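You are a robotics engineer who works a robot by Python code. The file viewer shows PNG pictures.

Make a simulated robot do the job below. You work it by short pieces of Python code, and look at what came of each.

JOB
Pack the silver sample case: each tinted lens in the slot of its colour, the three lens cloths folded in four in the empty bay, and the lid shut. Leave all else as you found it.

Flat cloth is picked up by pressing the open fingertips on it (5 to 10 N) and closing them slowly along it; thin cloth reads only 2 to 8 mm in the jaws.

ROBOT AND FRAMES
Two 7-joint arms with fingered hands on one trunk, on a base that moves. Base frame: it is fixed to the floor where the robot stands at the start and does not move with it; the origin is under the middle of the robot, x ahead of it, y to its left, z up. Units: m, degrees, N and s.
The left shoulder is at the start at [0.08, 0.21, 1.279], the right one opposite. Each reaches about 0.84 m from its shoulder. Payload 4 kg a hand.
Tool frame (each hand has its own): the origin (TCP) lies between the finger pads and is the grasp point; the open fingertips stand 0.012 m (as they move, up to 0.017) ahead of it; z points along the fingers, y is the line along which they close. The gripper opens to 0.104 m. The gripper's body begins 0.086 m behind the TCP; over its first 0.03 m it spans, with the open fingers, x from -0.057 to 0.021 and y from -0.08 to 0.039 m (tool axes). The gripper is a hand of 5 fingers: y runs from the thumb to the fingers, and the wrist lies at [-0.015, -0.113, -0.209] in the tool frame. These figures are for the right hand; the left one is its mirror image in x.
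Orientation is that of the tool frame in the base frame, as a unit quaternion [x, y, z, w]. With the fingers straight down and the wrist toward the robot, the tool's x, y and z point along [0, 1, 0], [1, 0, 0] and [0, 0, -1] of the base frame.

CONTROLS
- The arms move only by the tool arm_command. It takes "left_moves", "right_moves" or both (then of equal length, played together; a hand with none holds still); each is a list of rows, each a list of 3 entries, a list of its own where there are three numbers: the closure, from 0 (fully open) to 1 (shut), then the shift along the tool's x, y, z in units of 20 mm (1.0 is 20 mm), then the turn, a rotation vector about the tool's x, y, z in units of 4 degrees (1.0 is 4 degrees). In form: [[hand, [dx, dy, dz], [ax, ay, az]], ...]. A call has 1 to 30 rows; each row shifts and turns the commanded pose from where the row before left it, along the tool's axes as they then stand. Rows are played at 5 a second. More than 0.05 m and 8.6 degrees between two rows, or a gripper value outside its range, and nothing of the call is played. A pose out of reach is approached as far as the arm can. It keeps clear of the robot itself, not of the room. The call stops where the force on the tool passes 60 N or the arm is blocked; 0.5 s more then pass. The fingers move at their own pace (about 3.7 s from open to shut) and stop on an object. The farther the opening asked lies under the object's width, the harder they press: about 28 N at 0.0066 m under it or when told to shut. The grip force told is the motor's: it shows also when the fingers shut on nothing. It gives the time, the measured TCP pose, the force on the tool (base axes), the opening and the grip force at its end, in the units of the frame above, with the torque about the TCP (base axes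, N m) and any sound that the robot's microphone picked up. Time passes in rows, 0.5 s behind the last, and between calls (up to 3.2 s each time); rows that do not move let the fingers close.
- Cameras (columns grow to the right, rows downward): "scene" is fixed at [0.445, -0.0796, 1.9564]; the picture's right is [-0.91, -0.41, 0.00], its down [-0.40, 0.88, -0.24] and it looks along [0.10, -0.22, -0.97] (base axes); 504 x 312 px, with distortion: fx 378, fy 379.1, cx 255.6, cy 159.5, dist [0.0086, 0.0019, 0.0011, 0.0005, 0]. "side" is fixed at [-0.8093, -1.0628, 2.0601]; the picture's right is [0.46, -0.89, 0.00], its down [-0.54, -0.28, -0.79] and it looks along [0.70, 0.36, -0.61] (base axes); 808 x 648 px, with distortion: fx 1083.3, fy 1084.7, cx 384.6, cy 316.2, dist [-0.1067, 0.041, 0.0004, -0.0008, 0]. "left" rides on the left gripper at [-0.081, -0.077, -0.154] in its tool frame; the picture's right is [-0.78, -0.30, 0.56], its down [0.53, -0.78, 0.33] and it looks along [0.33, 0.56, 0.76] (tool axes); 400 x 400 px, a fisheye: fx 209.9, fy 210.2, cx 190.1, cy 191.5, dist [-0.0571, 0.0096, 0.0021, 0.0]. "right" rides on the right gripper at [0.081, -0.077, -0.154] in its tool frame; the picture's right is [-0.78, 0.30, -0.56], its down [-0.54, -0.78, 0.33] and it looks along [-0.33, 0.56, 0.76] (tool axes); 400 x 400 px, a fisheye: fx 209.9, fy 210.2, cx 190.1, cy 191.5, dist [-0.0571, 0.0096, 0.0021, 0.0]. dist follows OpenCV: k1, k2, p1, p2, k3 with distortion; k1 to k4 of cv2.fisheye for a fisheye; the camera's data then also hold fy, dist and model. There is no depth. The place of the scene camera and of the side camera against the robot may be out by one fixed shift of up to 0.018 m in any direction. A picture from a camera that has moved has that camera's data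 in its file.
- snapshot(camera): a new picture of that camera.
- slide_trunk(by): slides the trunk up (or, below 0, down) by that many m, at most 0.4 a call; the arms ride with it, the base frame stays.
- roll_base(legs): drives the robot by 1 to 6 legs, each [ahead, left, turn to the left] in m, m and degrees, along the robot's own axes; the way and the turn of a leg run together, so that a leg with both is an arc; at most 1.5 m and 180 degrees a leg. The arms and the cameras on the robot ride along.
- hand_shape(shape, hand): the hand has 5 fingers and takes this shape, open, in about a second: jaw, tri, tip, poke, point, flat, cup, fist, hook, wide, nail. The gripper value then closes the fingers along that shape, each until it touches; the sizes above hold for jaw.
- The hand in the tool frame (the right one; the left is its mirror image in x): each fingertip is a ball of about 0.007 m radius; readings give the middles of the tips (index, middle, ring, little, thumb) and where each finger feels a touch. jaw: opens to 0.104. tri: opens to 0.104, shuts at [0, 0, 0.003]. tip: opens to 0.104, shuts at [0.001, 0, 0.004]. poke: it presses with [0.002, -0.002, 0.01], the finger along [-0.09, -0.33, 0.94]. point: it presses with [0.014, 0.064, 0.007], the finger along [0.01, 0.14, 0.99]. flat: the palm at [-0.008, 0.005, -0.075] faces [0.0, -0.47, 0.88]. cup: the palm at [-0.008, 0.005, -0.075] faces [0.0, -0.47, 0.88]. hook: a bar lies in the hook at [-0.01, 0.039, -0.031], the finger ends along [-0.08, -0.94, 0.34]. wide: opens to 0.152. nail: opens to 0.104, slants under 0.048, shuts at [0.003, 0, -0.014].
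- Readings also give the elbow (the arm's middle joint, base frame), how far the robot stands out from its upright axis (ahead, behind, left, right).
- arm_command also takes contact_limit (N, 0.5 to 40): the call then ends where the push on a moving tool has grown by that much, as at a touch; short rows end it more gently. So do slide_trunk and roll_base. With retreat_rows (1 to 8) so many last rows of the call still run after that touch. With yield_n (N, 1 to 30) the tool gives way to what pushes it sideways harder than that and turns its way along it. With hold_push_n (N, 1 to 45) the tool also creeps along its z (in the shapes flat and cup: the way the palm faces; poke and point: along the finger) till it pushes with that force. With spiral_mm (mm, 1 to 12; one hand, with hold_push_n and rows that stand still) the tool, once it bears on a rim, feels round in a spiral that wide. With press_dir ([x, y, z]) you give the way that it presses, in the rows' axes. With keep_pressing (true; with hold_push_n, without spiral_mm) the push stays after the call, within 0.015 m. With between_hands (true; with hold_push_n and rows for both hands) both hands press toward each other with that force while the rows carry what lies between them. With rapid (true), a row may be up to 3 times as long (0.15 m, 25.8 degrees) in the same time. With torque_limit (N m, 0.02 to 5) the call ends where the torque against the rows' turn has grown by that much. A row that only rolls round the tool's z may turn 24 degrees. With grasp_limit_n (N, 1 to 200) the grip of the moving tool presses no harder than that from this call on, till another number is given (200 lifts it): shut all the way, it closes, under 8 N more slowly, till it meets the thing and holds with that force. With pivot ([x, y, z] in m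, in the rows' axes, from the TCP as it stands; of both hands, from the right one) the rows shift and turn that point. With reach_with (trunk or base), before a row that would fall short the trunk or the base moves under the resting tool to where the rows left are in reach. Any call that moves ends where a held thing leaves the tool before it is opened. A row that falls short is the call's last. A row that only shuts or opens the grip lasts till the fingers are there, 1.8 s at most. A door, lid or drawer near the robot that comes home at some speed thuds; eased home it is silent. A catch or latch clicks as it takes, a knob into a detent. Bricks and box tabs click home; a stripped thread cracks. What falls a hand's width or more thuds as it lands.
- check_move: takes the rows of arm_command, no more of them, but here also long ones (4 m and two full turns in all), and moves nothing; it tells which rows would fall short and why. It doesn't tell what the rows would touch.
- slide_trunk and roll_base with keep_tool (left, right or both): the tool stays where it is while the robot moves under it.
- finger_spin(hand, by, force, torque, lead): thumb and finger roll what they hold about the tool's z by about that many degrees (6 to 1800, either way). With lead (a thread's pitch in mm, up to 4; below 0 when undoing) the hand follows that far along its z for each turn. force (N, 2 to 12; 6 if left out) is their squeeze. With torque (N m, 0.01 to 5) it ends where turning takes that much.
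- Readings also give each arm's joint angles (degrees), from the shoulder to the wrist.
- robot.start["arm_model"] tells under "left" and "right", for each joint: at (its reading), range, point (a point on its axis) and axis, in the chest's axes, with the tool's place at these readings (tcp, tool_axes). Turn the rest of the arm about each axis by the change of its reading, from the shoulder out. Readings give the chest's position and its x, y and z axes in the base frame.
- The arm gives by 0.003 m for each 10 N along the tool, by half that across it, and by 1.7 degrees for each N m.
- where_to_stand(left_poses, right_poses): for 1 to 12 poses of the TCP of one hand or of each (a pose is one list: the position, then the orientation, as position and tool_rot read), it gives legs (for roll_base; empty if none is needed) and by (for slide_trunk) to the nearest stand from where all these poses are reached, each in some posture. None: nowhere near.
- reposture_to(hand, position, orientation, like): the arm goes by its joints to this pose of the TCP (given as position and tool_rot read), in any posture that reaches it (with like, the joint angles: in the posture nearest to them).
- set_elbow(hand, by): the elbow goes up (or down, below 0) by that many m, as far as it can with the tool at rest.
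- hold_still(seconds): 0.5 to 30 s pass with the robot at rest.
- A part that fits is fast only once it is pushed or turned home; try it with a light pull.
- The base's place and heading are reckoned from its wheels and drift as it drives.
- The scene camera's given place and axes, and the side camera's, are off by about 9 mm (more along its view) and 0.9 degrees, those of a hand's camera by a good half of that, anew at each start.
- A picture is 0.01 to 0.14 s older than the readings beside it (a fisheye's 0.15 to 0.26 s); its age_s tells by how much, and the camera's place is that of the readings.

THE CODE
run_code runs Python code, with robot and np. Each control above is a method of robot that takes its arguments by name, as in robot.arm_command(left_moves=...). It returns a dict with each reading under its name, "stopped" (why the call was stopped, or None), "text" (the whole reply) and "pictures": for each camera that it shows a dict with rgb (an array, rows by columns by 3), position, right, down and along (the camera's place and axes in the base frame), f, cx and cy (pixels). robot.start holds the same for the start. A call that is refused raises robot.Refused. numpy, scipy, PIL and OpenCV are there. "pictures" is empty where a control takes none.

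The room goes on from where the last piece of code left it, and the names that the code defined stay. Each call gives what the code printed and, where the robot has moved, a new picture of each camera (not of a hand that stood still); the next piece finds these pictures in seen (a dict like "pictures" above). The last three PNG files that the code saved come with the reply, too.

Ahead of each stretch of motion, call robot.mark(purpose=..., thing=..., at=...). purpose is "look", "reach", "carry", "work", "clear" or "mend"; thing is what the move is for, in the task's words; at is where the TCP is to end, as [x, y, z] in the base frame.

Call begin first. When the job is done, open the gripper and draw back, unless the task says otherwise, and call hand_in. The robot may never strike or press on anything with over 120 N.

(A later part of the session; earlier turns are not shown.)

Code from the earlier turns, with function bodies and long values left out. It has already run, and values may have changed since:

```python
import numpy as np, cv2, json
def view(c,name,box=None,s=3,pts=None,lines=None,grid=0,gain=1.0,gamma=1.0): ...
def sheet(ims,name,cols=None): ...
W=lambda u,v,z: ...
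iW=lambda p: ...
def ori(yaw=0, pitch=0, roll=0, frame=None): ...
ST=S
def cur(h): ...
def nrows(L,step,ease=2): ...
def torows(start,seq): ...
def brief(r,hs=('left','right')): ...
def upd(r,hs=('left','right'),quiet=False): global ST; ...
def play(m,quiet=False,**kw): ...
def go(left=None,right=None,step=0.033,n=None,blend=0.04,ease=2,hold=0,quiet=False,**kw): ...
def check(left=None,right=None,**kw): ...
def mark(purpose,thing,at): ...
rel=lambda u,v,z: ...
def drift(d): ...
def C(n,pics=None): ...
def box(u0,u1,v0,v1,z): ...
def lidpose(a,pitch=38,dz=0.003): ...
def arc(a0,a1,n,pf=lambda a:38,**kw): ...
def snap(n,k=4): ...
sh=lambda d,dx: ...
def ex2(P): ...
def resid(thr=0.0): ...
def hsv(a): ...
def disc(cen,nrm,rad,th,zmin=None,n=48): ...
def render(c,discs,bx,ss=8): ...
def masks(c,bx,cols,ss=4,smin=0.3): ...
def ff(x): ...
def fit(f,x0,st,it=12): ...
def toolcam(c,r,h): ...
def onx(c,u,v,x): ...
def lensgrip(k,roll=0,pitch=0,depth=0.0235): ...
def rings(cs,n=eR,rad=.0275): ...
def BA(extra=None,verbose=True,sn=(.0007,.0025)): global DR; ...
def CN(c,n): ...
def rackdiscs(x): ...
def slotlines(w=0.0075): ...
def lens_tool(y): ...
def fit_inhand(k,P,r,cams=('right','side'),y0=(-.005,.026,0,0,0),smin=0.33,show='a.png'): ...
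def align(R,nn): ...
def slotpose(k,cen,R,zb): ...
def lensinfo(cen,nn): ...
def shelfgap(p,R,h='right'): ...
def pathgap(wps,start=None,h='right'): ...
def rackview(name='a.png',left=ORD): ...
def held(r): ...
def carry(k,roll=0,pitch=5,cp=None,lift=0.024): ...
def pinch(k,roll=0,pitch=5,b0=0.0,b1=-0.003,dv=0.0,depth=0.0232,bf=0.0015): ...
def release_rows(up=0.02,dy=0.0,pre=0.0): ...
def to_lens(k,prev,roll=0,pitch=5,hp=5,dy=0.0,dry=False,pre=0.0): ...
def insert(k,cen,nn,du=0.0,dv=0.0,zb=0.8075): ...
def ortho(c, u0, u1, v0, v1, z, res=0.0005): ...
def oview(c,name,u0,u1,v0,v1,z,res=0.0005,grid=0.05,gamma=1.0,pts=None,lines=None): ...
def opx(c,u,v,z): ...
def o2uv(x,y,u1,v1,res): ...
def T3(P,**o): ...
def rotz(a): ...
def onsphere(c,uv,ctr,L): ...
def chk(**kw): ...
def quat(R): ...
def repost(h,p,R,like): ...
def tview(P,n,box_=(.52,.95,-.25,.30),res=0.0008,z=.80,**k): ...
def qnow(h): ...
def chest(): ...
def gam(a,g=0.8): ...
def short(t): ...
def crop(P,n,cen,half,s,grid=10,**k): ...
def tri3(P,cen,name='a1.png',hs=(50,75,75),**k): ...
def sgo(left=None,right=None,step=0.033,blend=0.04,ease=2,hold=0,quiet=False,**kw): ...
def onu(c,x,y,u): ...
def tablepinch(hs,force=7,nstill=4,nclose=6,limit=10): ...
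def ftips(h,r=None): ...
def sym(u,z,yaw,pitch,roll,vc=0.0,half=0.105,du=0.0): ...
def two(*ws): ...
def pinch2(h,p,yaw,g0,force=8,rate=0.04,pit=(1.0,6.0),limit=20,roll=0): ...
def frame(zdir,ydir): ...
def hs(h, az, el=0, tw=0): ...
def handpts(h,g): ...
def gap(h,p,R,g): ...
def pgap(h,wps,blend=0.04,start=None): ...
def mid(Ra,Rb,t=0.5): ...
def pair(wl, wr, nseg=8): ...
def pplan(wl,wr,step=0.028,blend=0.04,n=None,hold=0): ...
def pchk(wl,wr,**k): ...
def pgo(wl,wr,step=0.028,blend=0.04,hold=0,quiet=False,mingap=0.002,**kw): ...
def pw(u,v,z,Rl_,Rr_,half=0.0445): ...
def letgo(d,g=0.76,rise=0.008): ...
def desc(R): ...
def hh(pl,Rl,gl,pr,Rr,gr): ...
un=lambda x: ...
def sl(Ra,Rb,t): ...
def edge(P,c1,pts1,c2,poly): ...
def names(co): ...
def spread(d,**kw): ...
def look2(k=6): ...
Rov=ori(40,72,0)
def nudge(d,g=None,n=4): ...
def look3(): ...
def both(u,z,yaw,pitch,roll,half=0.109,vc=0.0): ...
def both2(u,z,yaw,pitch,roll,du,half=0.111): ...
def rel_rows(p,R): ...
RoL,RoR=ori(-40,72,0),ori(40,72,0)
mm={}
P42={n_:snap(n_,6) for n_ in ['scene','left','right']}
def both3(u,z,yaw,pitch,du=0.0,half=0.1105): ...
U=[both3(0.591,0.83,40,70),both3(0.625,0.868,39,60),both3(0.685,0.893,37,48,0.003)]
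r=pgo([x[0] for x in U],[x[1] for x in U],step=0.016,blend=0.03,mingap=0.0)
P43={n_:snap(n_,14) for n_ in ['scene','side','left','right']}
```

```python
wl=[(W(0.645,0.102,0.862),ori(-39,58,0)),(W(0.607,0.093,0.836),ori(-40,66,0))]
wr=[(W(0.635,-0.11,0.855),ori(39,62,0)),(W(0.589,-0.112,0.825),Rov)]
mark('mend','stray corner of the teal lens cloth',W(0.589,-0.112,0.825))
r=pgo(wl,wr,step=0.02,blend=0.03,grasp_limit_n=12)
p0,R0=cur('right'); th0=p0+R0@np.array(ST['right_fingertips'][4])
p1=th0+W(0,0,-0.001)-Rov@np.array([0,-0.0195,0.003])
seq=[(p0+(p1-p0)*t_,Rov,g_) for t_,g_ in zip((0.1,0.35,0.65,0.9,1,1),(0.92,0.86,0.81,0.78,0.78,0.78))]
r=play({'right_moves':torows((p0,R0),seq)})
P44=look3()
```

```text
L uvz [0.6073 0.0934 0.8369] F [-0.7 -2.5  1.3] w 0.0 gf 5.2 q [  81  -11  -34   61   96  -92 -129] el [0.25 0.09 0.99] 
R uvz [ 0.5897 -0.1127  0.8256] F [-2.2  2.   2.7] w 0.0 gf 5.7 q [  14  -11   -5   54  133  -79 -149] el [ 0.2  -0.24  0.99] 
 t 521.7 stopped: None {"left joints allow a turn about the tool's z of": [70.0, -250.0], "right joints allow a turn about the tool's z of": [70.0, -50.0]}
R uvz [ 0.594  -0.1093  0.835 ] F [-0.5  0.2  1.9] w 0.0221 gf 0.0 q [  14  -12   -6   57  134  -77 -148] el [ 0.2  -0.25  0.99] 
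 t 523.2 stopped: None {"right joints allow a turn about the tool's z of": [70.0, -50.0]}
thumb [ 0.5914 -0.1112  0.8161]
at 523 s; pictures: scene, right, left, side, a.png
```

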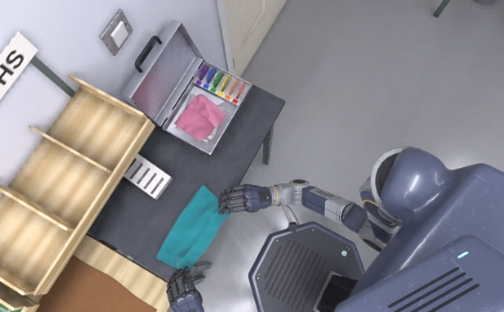

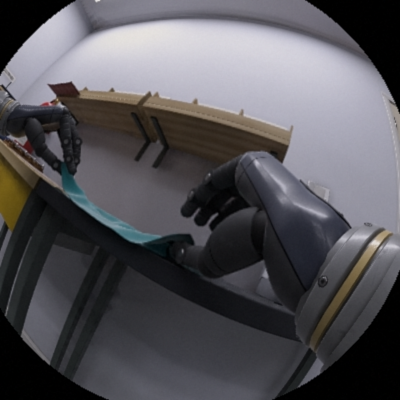

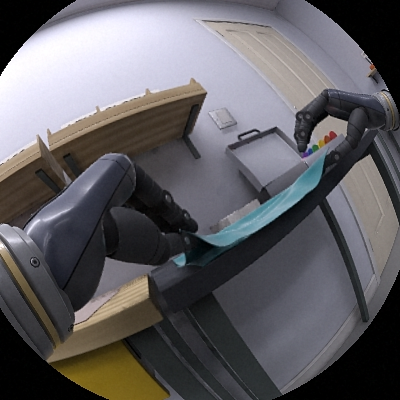

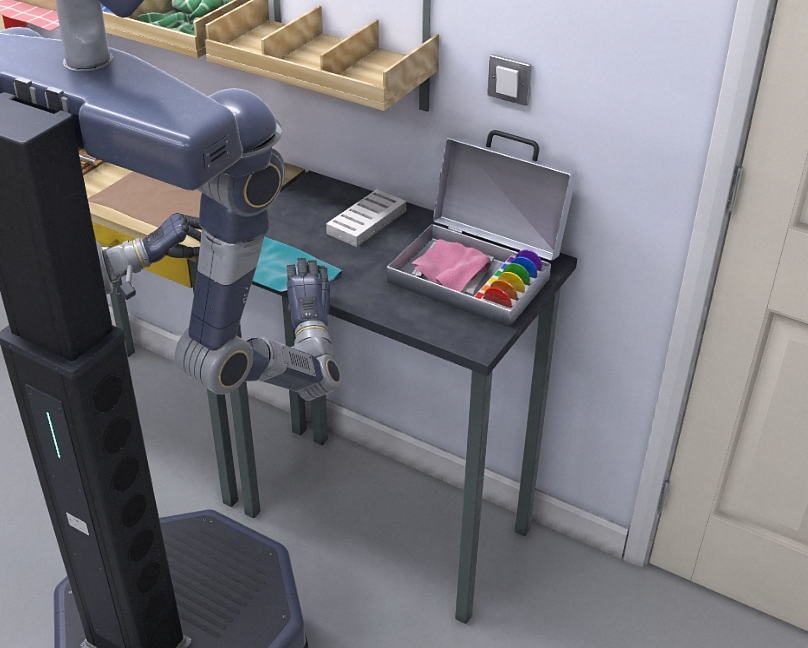

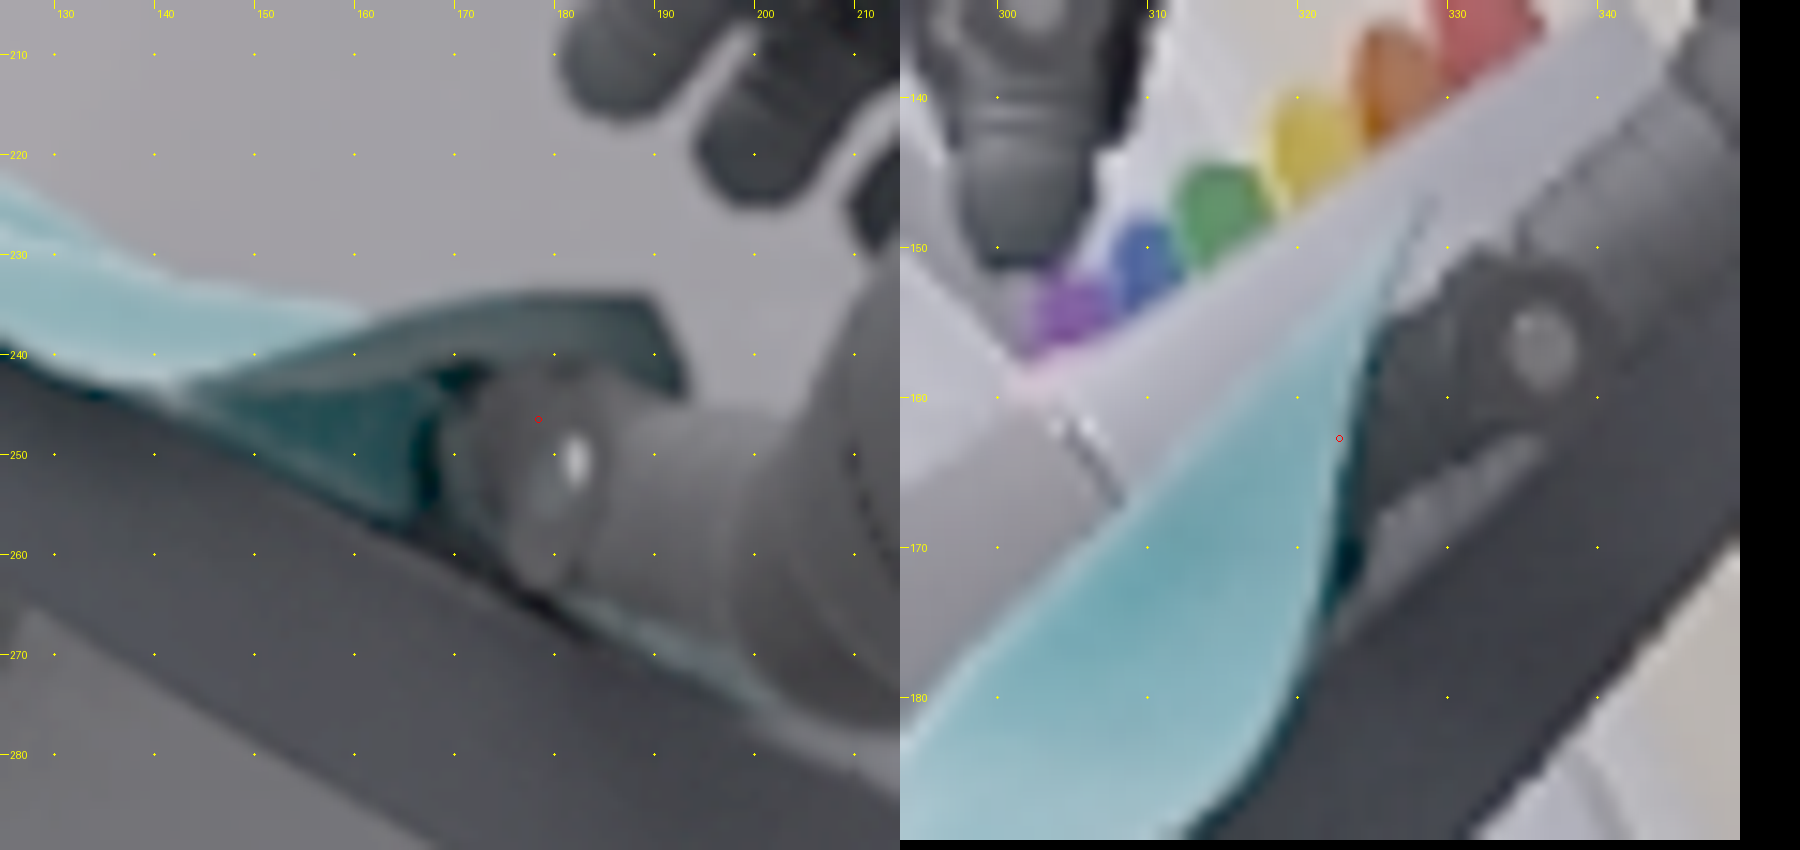

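```python
P_=snap('right',20); c_=C('right',{'right':P_}); p0,R0=cur('right'); th=p0+R0@np.array(ST['right_fingertips'][4])
view(c_,'b.png',box=(135,220,205,275),s=16,grid=10,gamma=0.4,pts=[th])
print('top tip',T3(P44,right=(190,234),left=(328.5,147)))
for u_ in (0.595,0.6,0.605,0.61): print(np.round(onu(c_,168,241,u_),4),np.round(onu(c_,167,257,u_),4))
```

```text
top tip (array([ 0.5735, -0.1198,  0.8288]), array([0.0002, 0.0002]))
[ 0.595  -0.099   0.8165] [ 0.595  -0.1053  0.8028]
[ 0.6    -0.0974  0.8166] [ 0.6    -0.1038  0.8027]
[ 0.605  -0.0957  0.8168] [ 0.605  -0.1023  0.8025]
[ 0.61   -0.0941  0.817 ] [ 0.61   -0.1008  0.8023]
at 523 s; pictures: b.png
```

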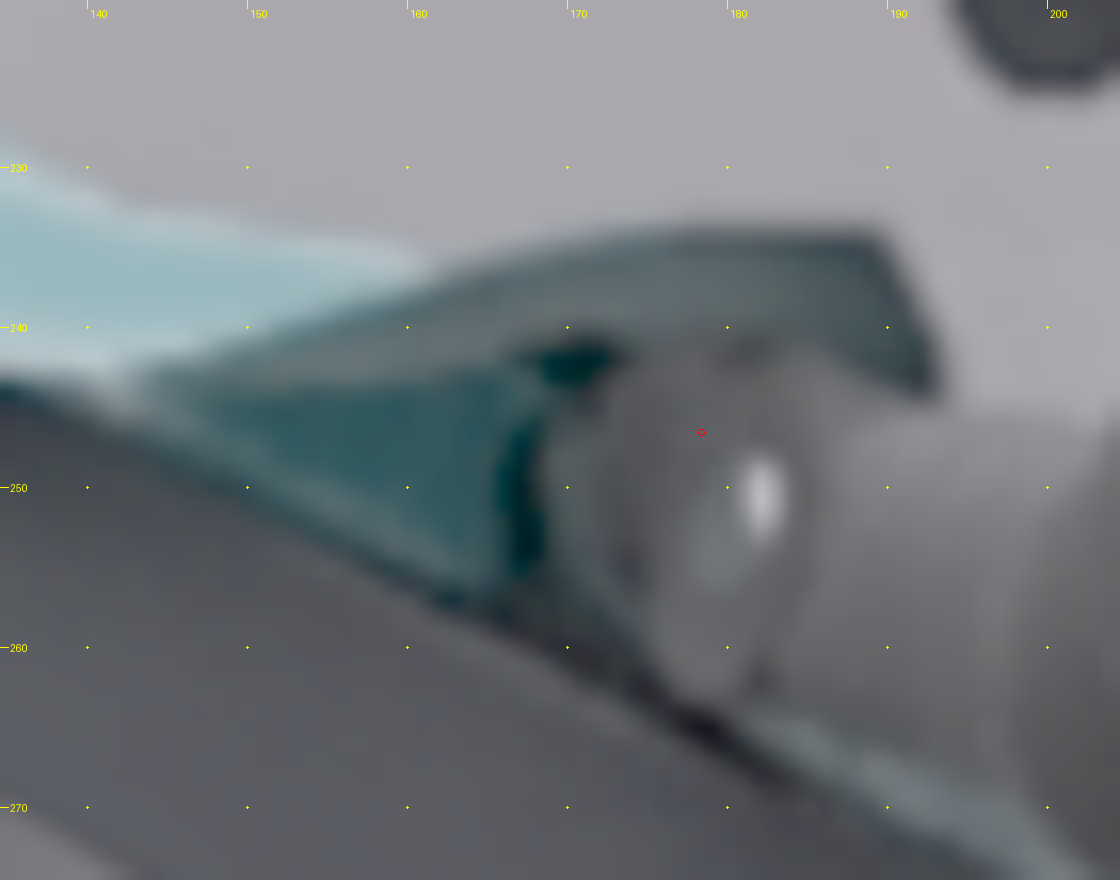

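```python
r=nudge((-0.007,-0.0055,0.003),n=3)
P45=look3()
```

```text
R uvz [ 0.587  -0.1152  0.8378] F [-2.1  1.   1. ] w 0.0221 gf 0.0 q [  14  -13   -4   58  132  -78 -147] el [ 0.19 -0.24  0.99] 
 t 524.1 stopped: None {"right joints allow a turn about the tool's z of": [70.0, -60.0]}
thumb [ 0.5844 -0.117   0.8189]
at 524 s; pictures: scene, right, side, a.png
```

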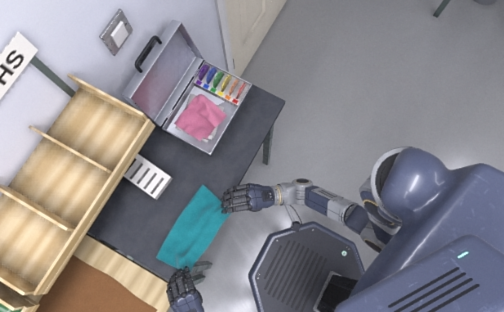

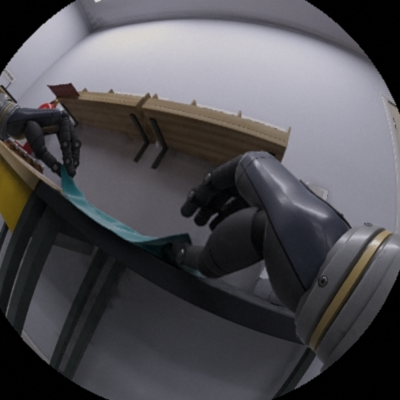

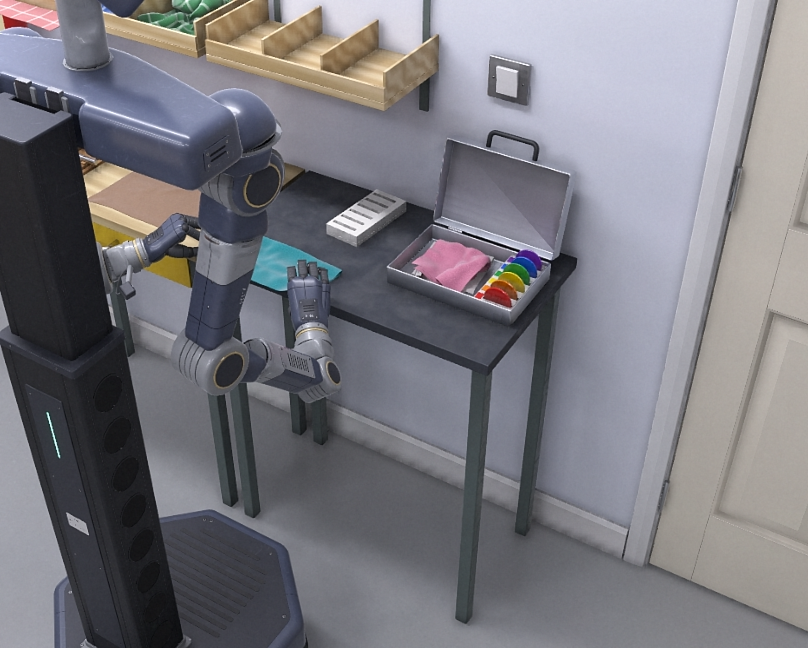

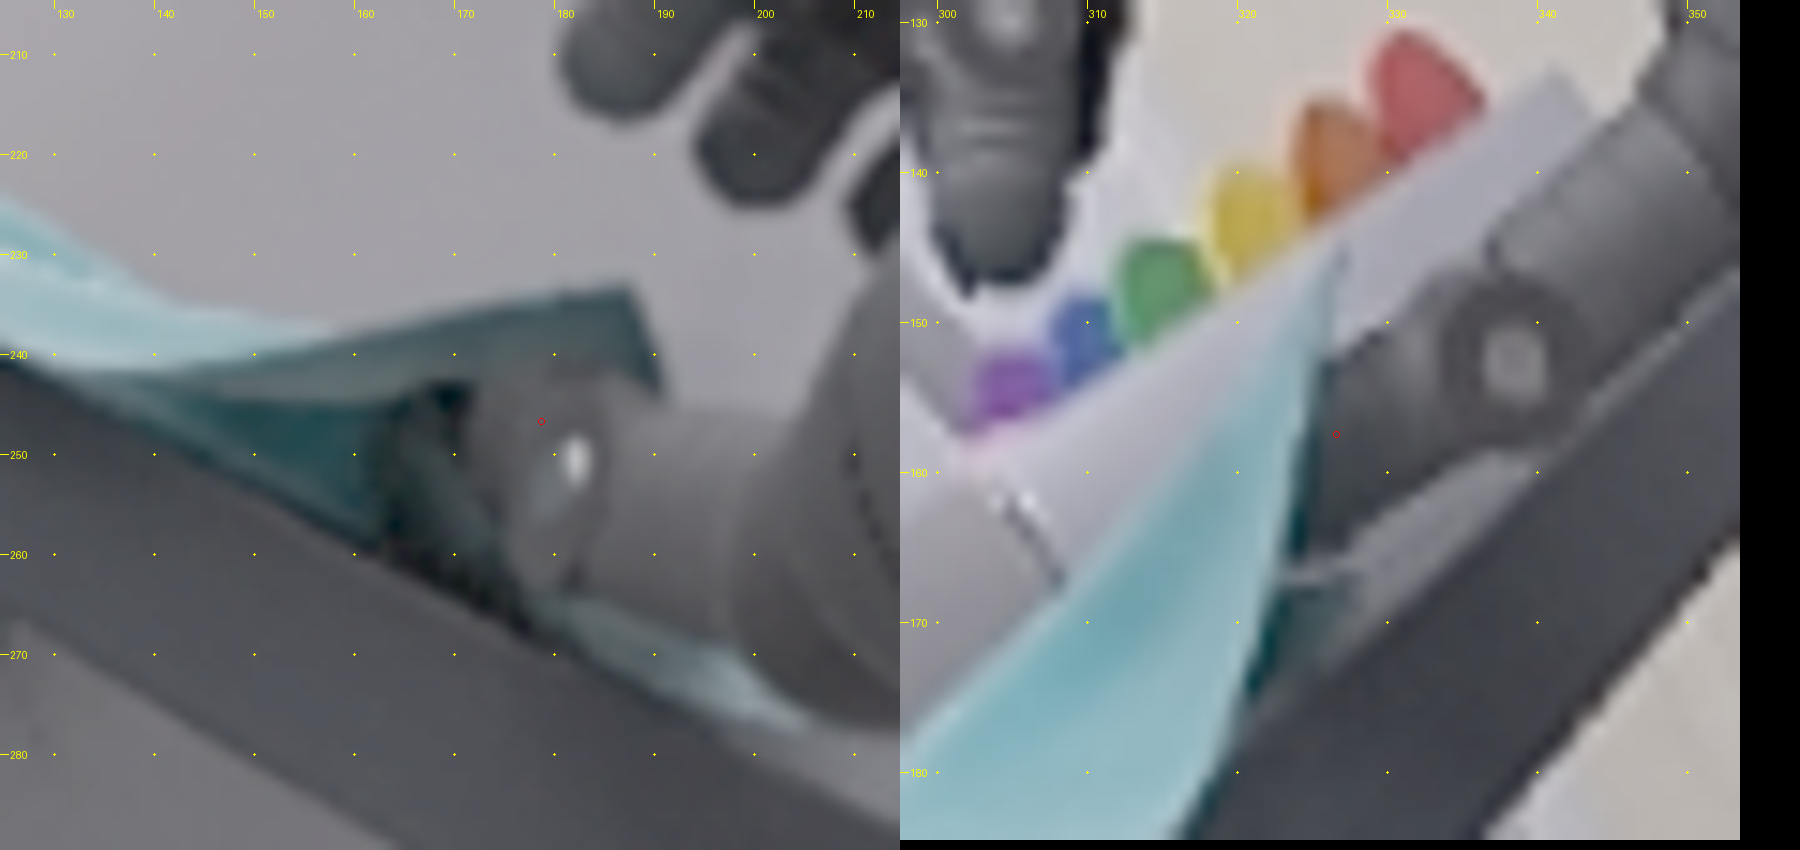

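```python
p0,R0=cur('right'); p1=p0-Rov[:,1]*0.011+W(0.004,0.004,0.0005)
seq=[(p0+(p1-p0)*t_,Rov,g_) for t_,g_ in zip((0.15,0.4,0.65,0.9,1,1,1,1),(0.82,0.87,0.93,1,1,1,1,1))]
r=play({'right_moves':torows((p0,R0),seq)},grasp_limit_n=12)
print(r['right_fingertips'],r['left_finger_force'],r['left_fingertips'])
P46=look3()
view(C('left',P46),'b.png',box=(165,205,235,255),s=14,gamma=0.5,grid=10)
P46['scene']=snap('scene',5); tview(P46,'scene',box_=(.54,.78,-.17,.17),res=0.0004,z=0.803).save('c.png')
```

```text
R uvz [ 0.5881 -0.1139  0.8278] F [-2.6  1.2  0.4] w 0.0 gf 10.6 q [  14  -12   -4   56  132  -78 -148] el [ 0.2  -0.24  0.99] 
 t 526.2 stopped: None {'left_mean force': [-0.92, -2.46, 1.24], 'right_mean force': [-2.55, 1.33, 0.43], "right joints allow a turn about the tool's z of": [70.0, -50.0]}
[[0.0063, 0.0037, 0.0044], [-0.011, 0.0013, 0.0067], [-0.027, -0.0009, 0.0007], [-0.0427, 0.0011, -0.0131], [0.0001, -0.008, 0.0054]] 6.0 [[-0.0056, -0.0001, 0.0041], [0.0119, -0.0001, 0.0039], [0.0279, -0.0006, 0.0006], [0.0435, 0.0007, -0.0127], [0.0011, -0.009, 0.0038]]
thumb [ 0.59   -0.1122  0.8185]
at 527 s; pictures: scene, right, side, a.png, b.png, c.png
```

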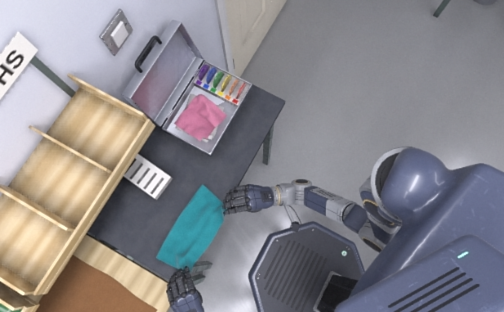

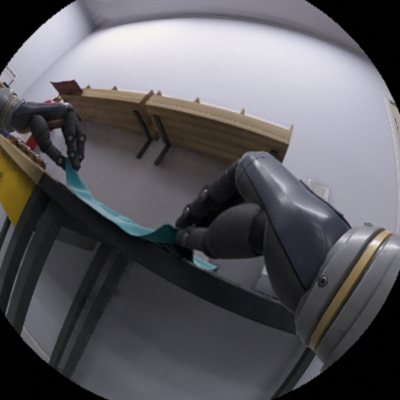

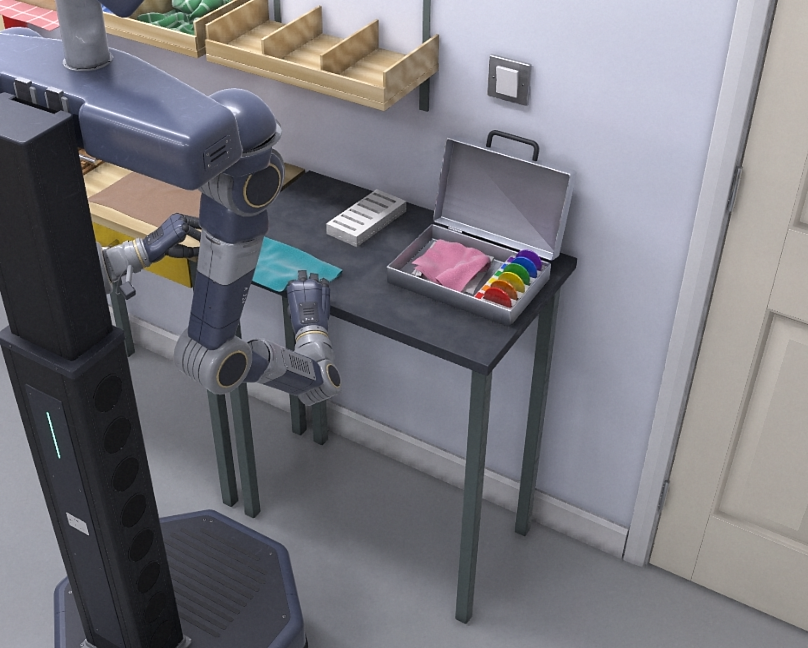

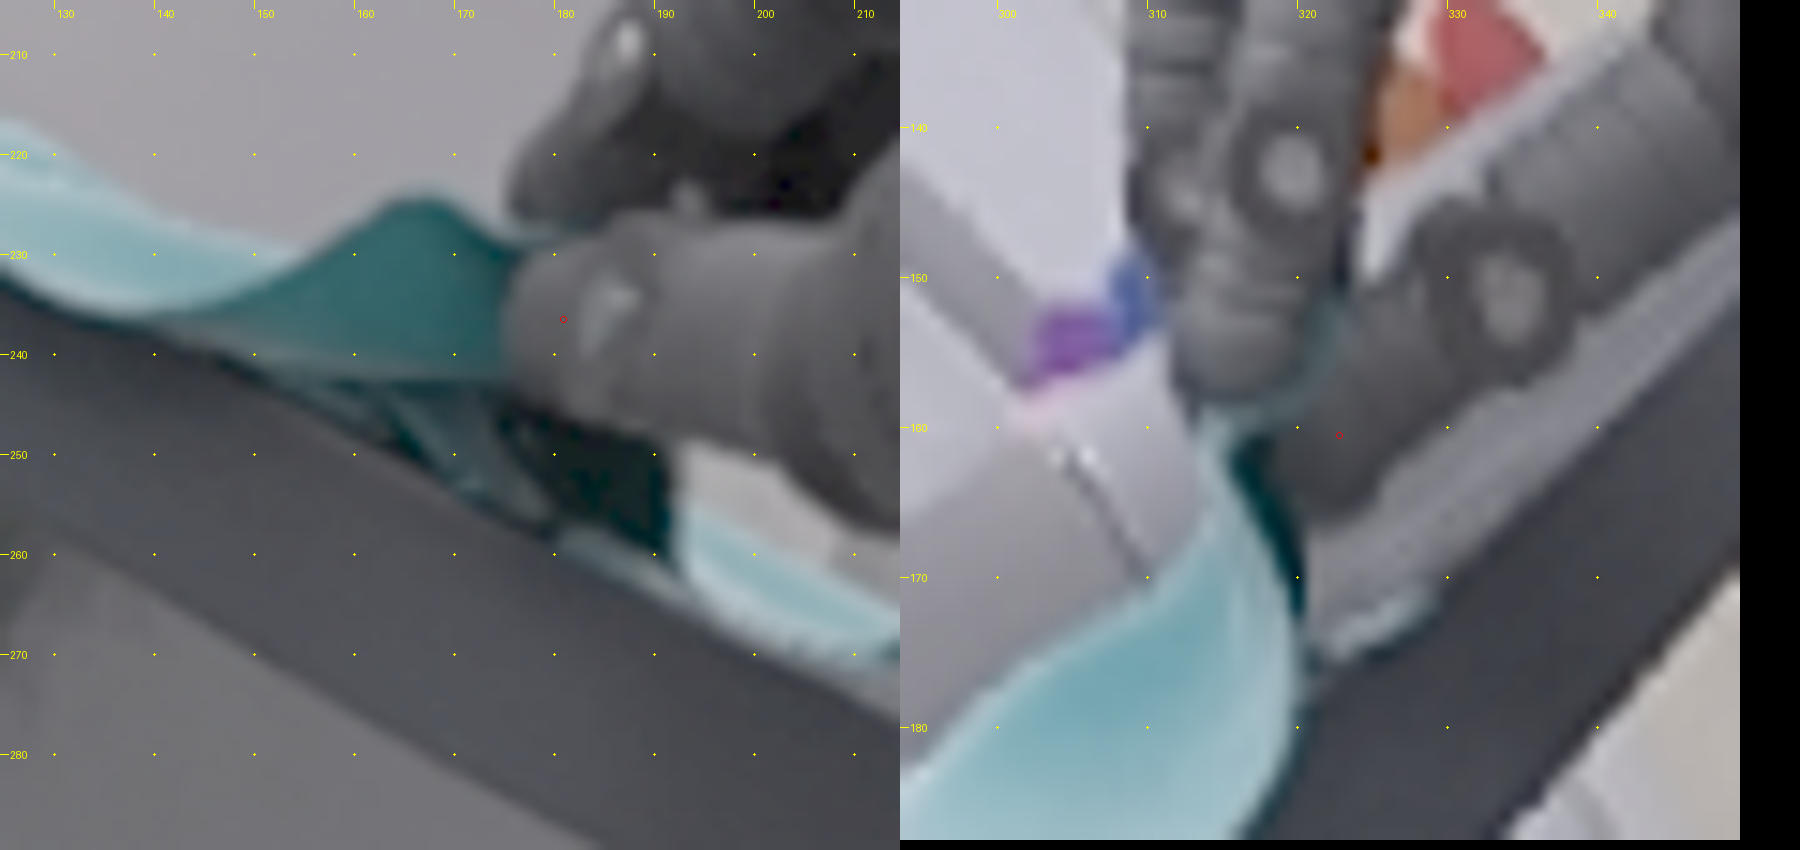

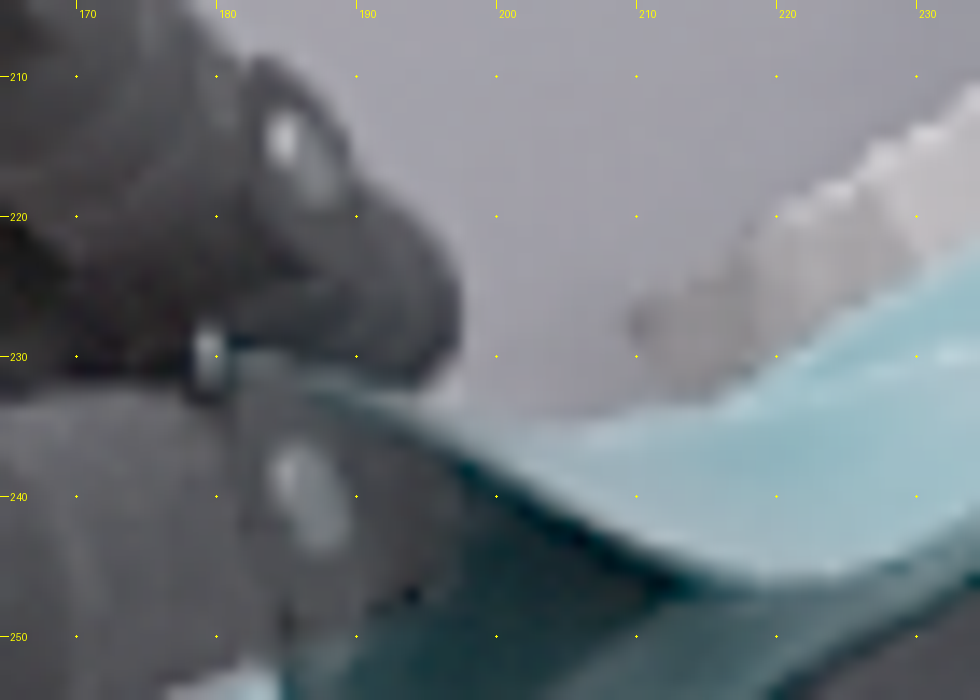

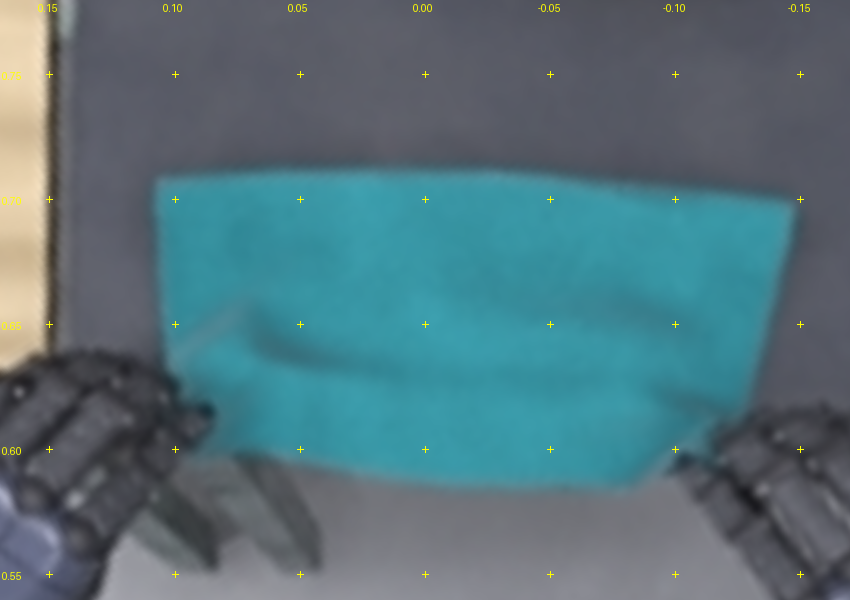

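```python
def both4(u,z,yaw,pitch,du=0.0,half=0.109,vc=-0.01): return (W(u+du,vc+half,z),ori(-yaw,pitch,0)),(W(u-du,vc-half,z),ori(yaw,pitch,0))
U=[both4(0.63,0.868,39,60,0.004,0.107),both4(0.69,0.893,37,48,0.0)]
print(pchk([x[0] for x in U],[x[1] for x in U],step=0.016,blend=0.03))
mark('work','teal lens cloth',W(0.69,-0.01,0.893))
r=pgo([x[0] for x in U],[x[1] for x in U],step=0.016,blend=0.03)
P47={n_:snap(n_,5) for n_ in ['scene','side','left','right']}
sheet([view(C('right',P47),None,s=2.2,gamma=0.7),view(C('left',P47),None,s=2.2,gamma=0.8)],'a.png')
sheet([tview(P47,n_,box_=(.56,.80,-.17,.17),res=0.00055,z=0.801) for n_ in ('scene','left','right')],'b.png')
sheet([view(C('right',P47),None,box=(150,205,215,255),s=13,gamma=0.45,grid=10),view(C('left',P47),None,box=(165,205,230,255),s=13,gamma=0.5,grid=10)],'c.png')
```

```text
('every row is in reach', (10, np.float64(0.2087), np.float64(0.218), (0.022, 'table', 17), (0.0193, 'table', 16)))
L uvz [0.6898 0.0993 0.8927] F [-0.6 -3.4 -1.7] w 0.0 gf 5.7 q [  74   -8  -46   84   84  -64 -100] el [0.25 0.11 0.98] 
R uvz [ 0.6902 -0.1191  0.8944] F [-1.2 -0.6  1. ] w 0.0 gf 11.6 q [   3   -8    0   87   96  -40 -102] el [ 0.22 -0.26  0.99] 
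 t 529.0 stopped: None {"left joints allow a turn about the tool's z of": [280.0, -100.0], "right joints allow a turn about the tool's z of": [150.0, -290.0]}
at 529 s; pictures: scene, right, left, side, a.png, b.png, c.png
```

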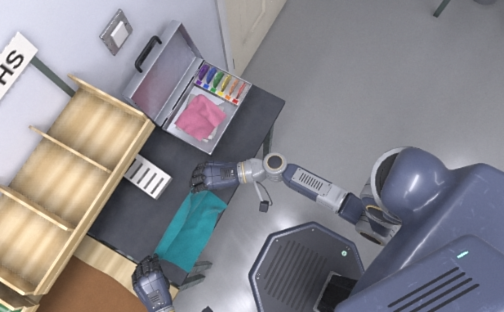

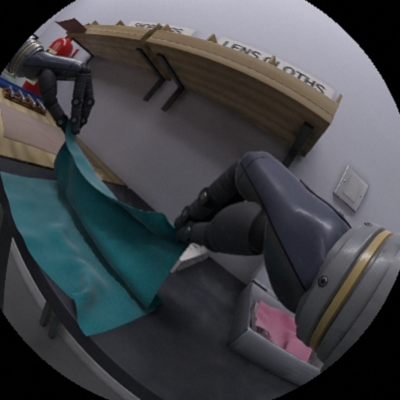

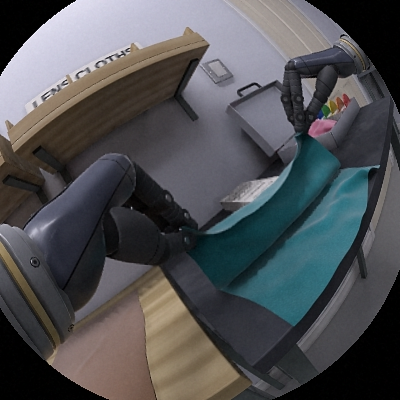

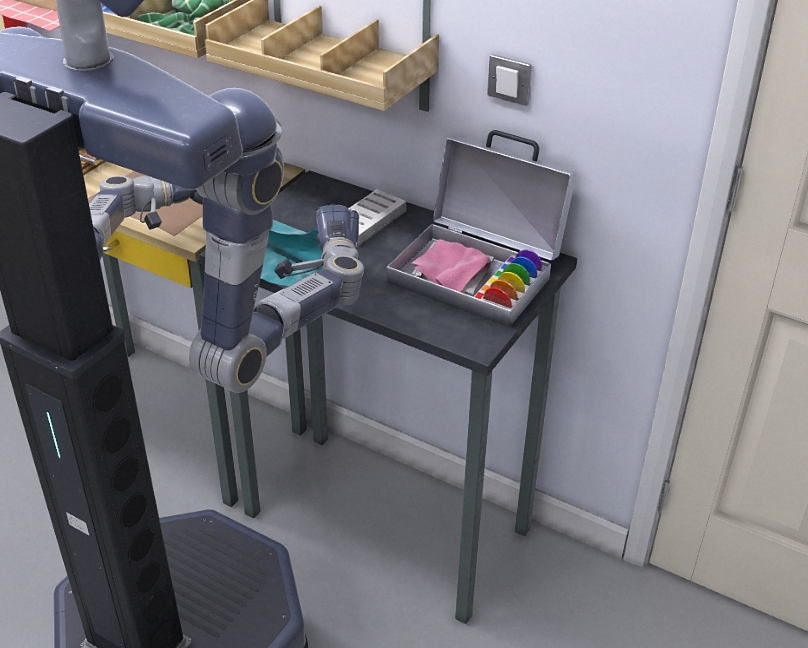

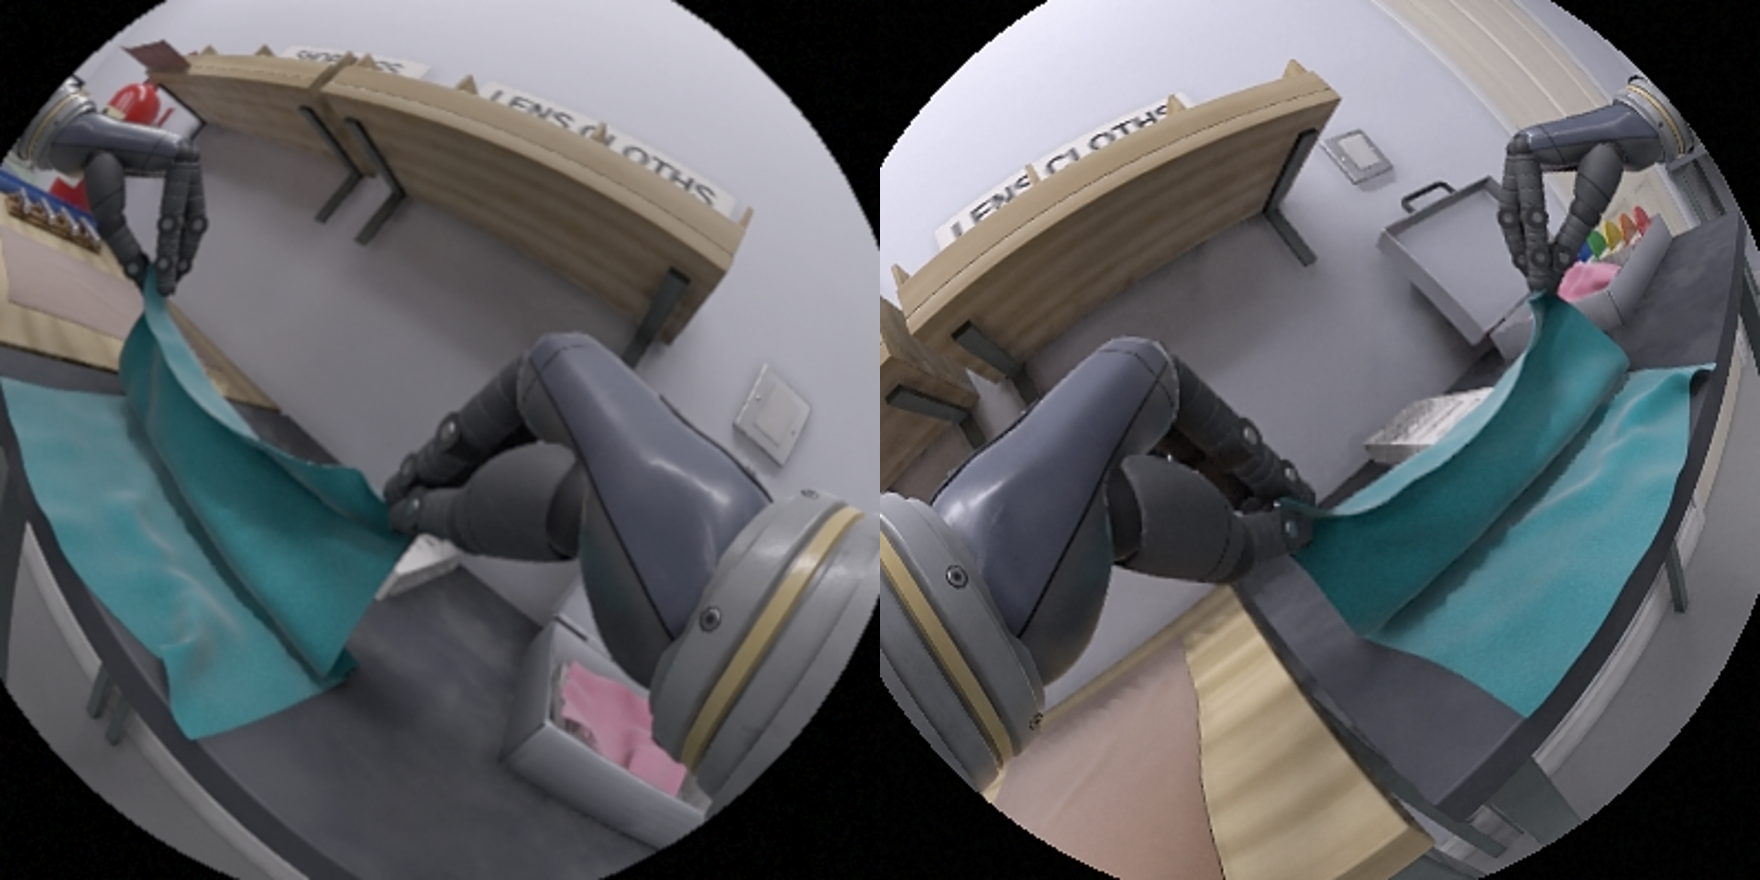

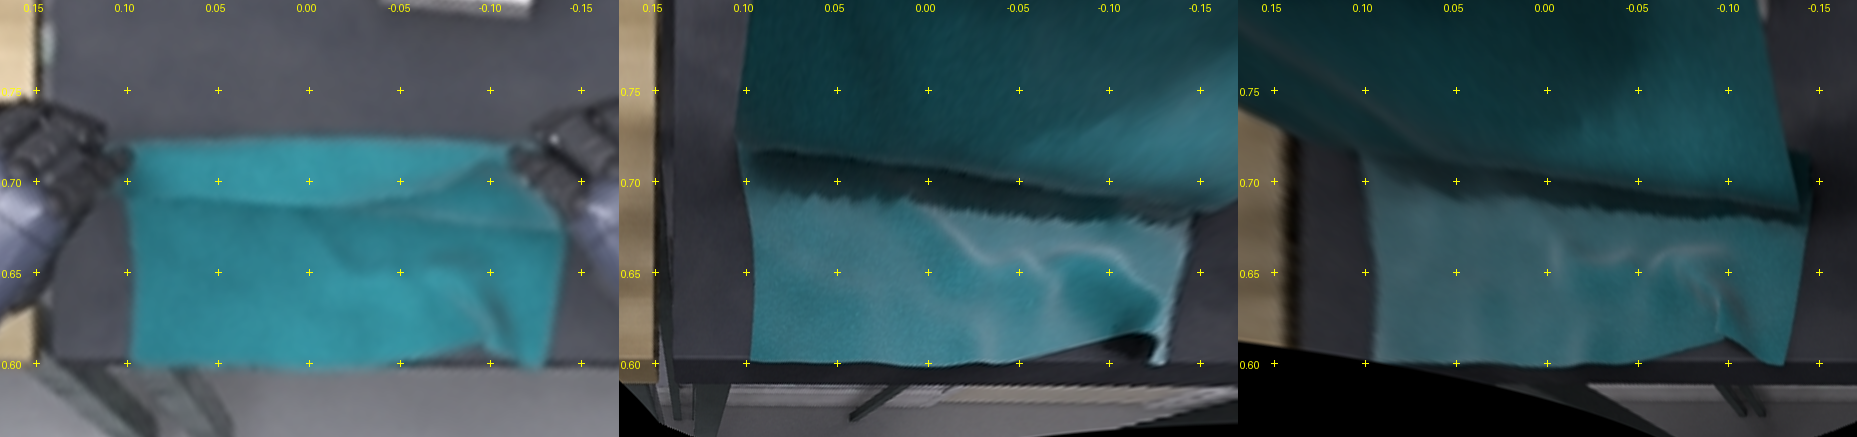

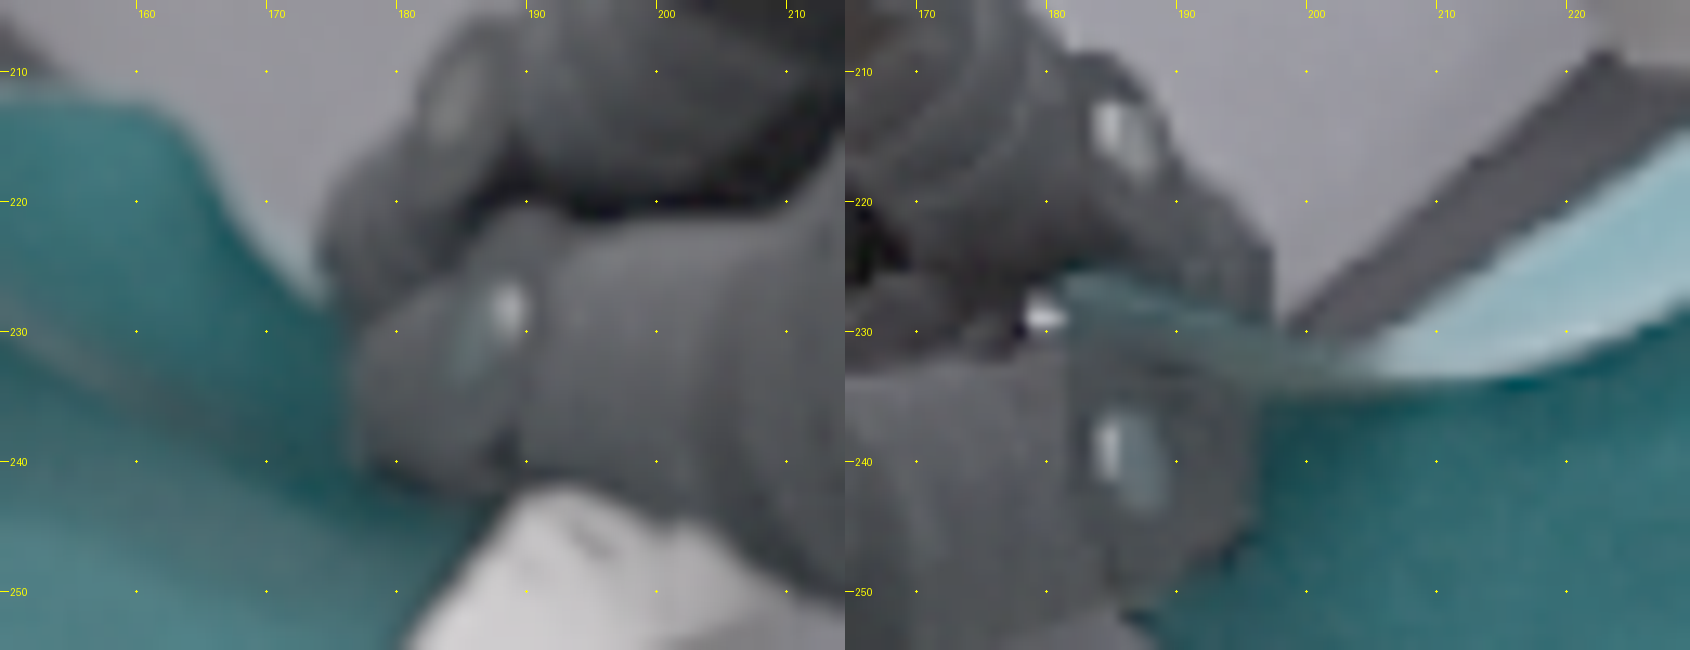

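```python
def both5(u,z,yaw,pitch,roll,du=0.0,half=0.111,vc=-0.018): return (W(u+du,vc+half,z),ori(-yaw,pitch,-roll)),(W(u-du,vc-half,z),ori(yaw,pitch,roll))
U=[both5(0.75,0.895,31,36,7,-0.001),both5(0.808,0.882,25,24,14,-0.003)]
print(pchk([x[0] for x in U],[x[1] for x in U],step=0.018,blend=0.03))
mark('work','teal lens cloth',W(0.808,-0.018,0.882))
r=pgo([x[0] for x in U],[x[1] for x in U],step=0.018,blend=0.03)
P48={n_:snap(n_,3) for n_ in ['scene','left','right']}
sheet([view(C('right',P48),None,s=2.2,gamma=0.7),view(C('left',P48),None,s=2.2,gamma=0.8)],'a.png')
sheet([tview(P48,n_,box_=(.56,.84,-.18,.16),res=0.00055,z=0.801) for n_ in ('scene','left','right')],'b.png')
```

```text
('every row is in reach', (9, np.float64(0.2187), np.float64(0.2221), (0.0711, 'table', 16), (0.0451, 'rack', 16)))
L uvz [0.8055 0.0932 0.8813] F [-1.  -1.6 -1.7] w 0.0 gf 5.5 q [ 46  31 -59  69  74 -38 -41] el [0.37 0.28 1.02] 
R uvz [ 0.8106 -0.1282  0.8818] F [-1.3  1.6  2.2] w 0.0 gf 11.8 q [  1  21   0  70  49 -46 -44] el [ 0.37 -0.26  0.99] 
 t 531.4 stopped: None {"left joints allow a turn about the tool's z of": [90.0, -190.0], "right joints allow a turn about the tool's z of": [180.0, -90.0]}
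at 531 s; pictures: scene, right, left, side, a.png, b.png
```

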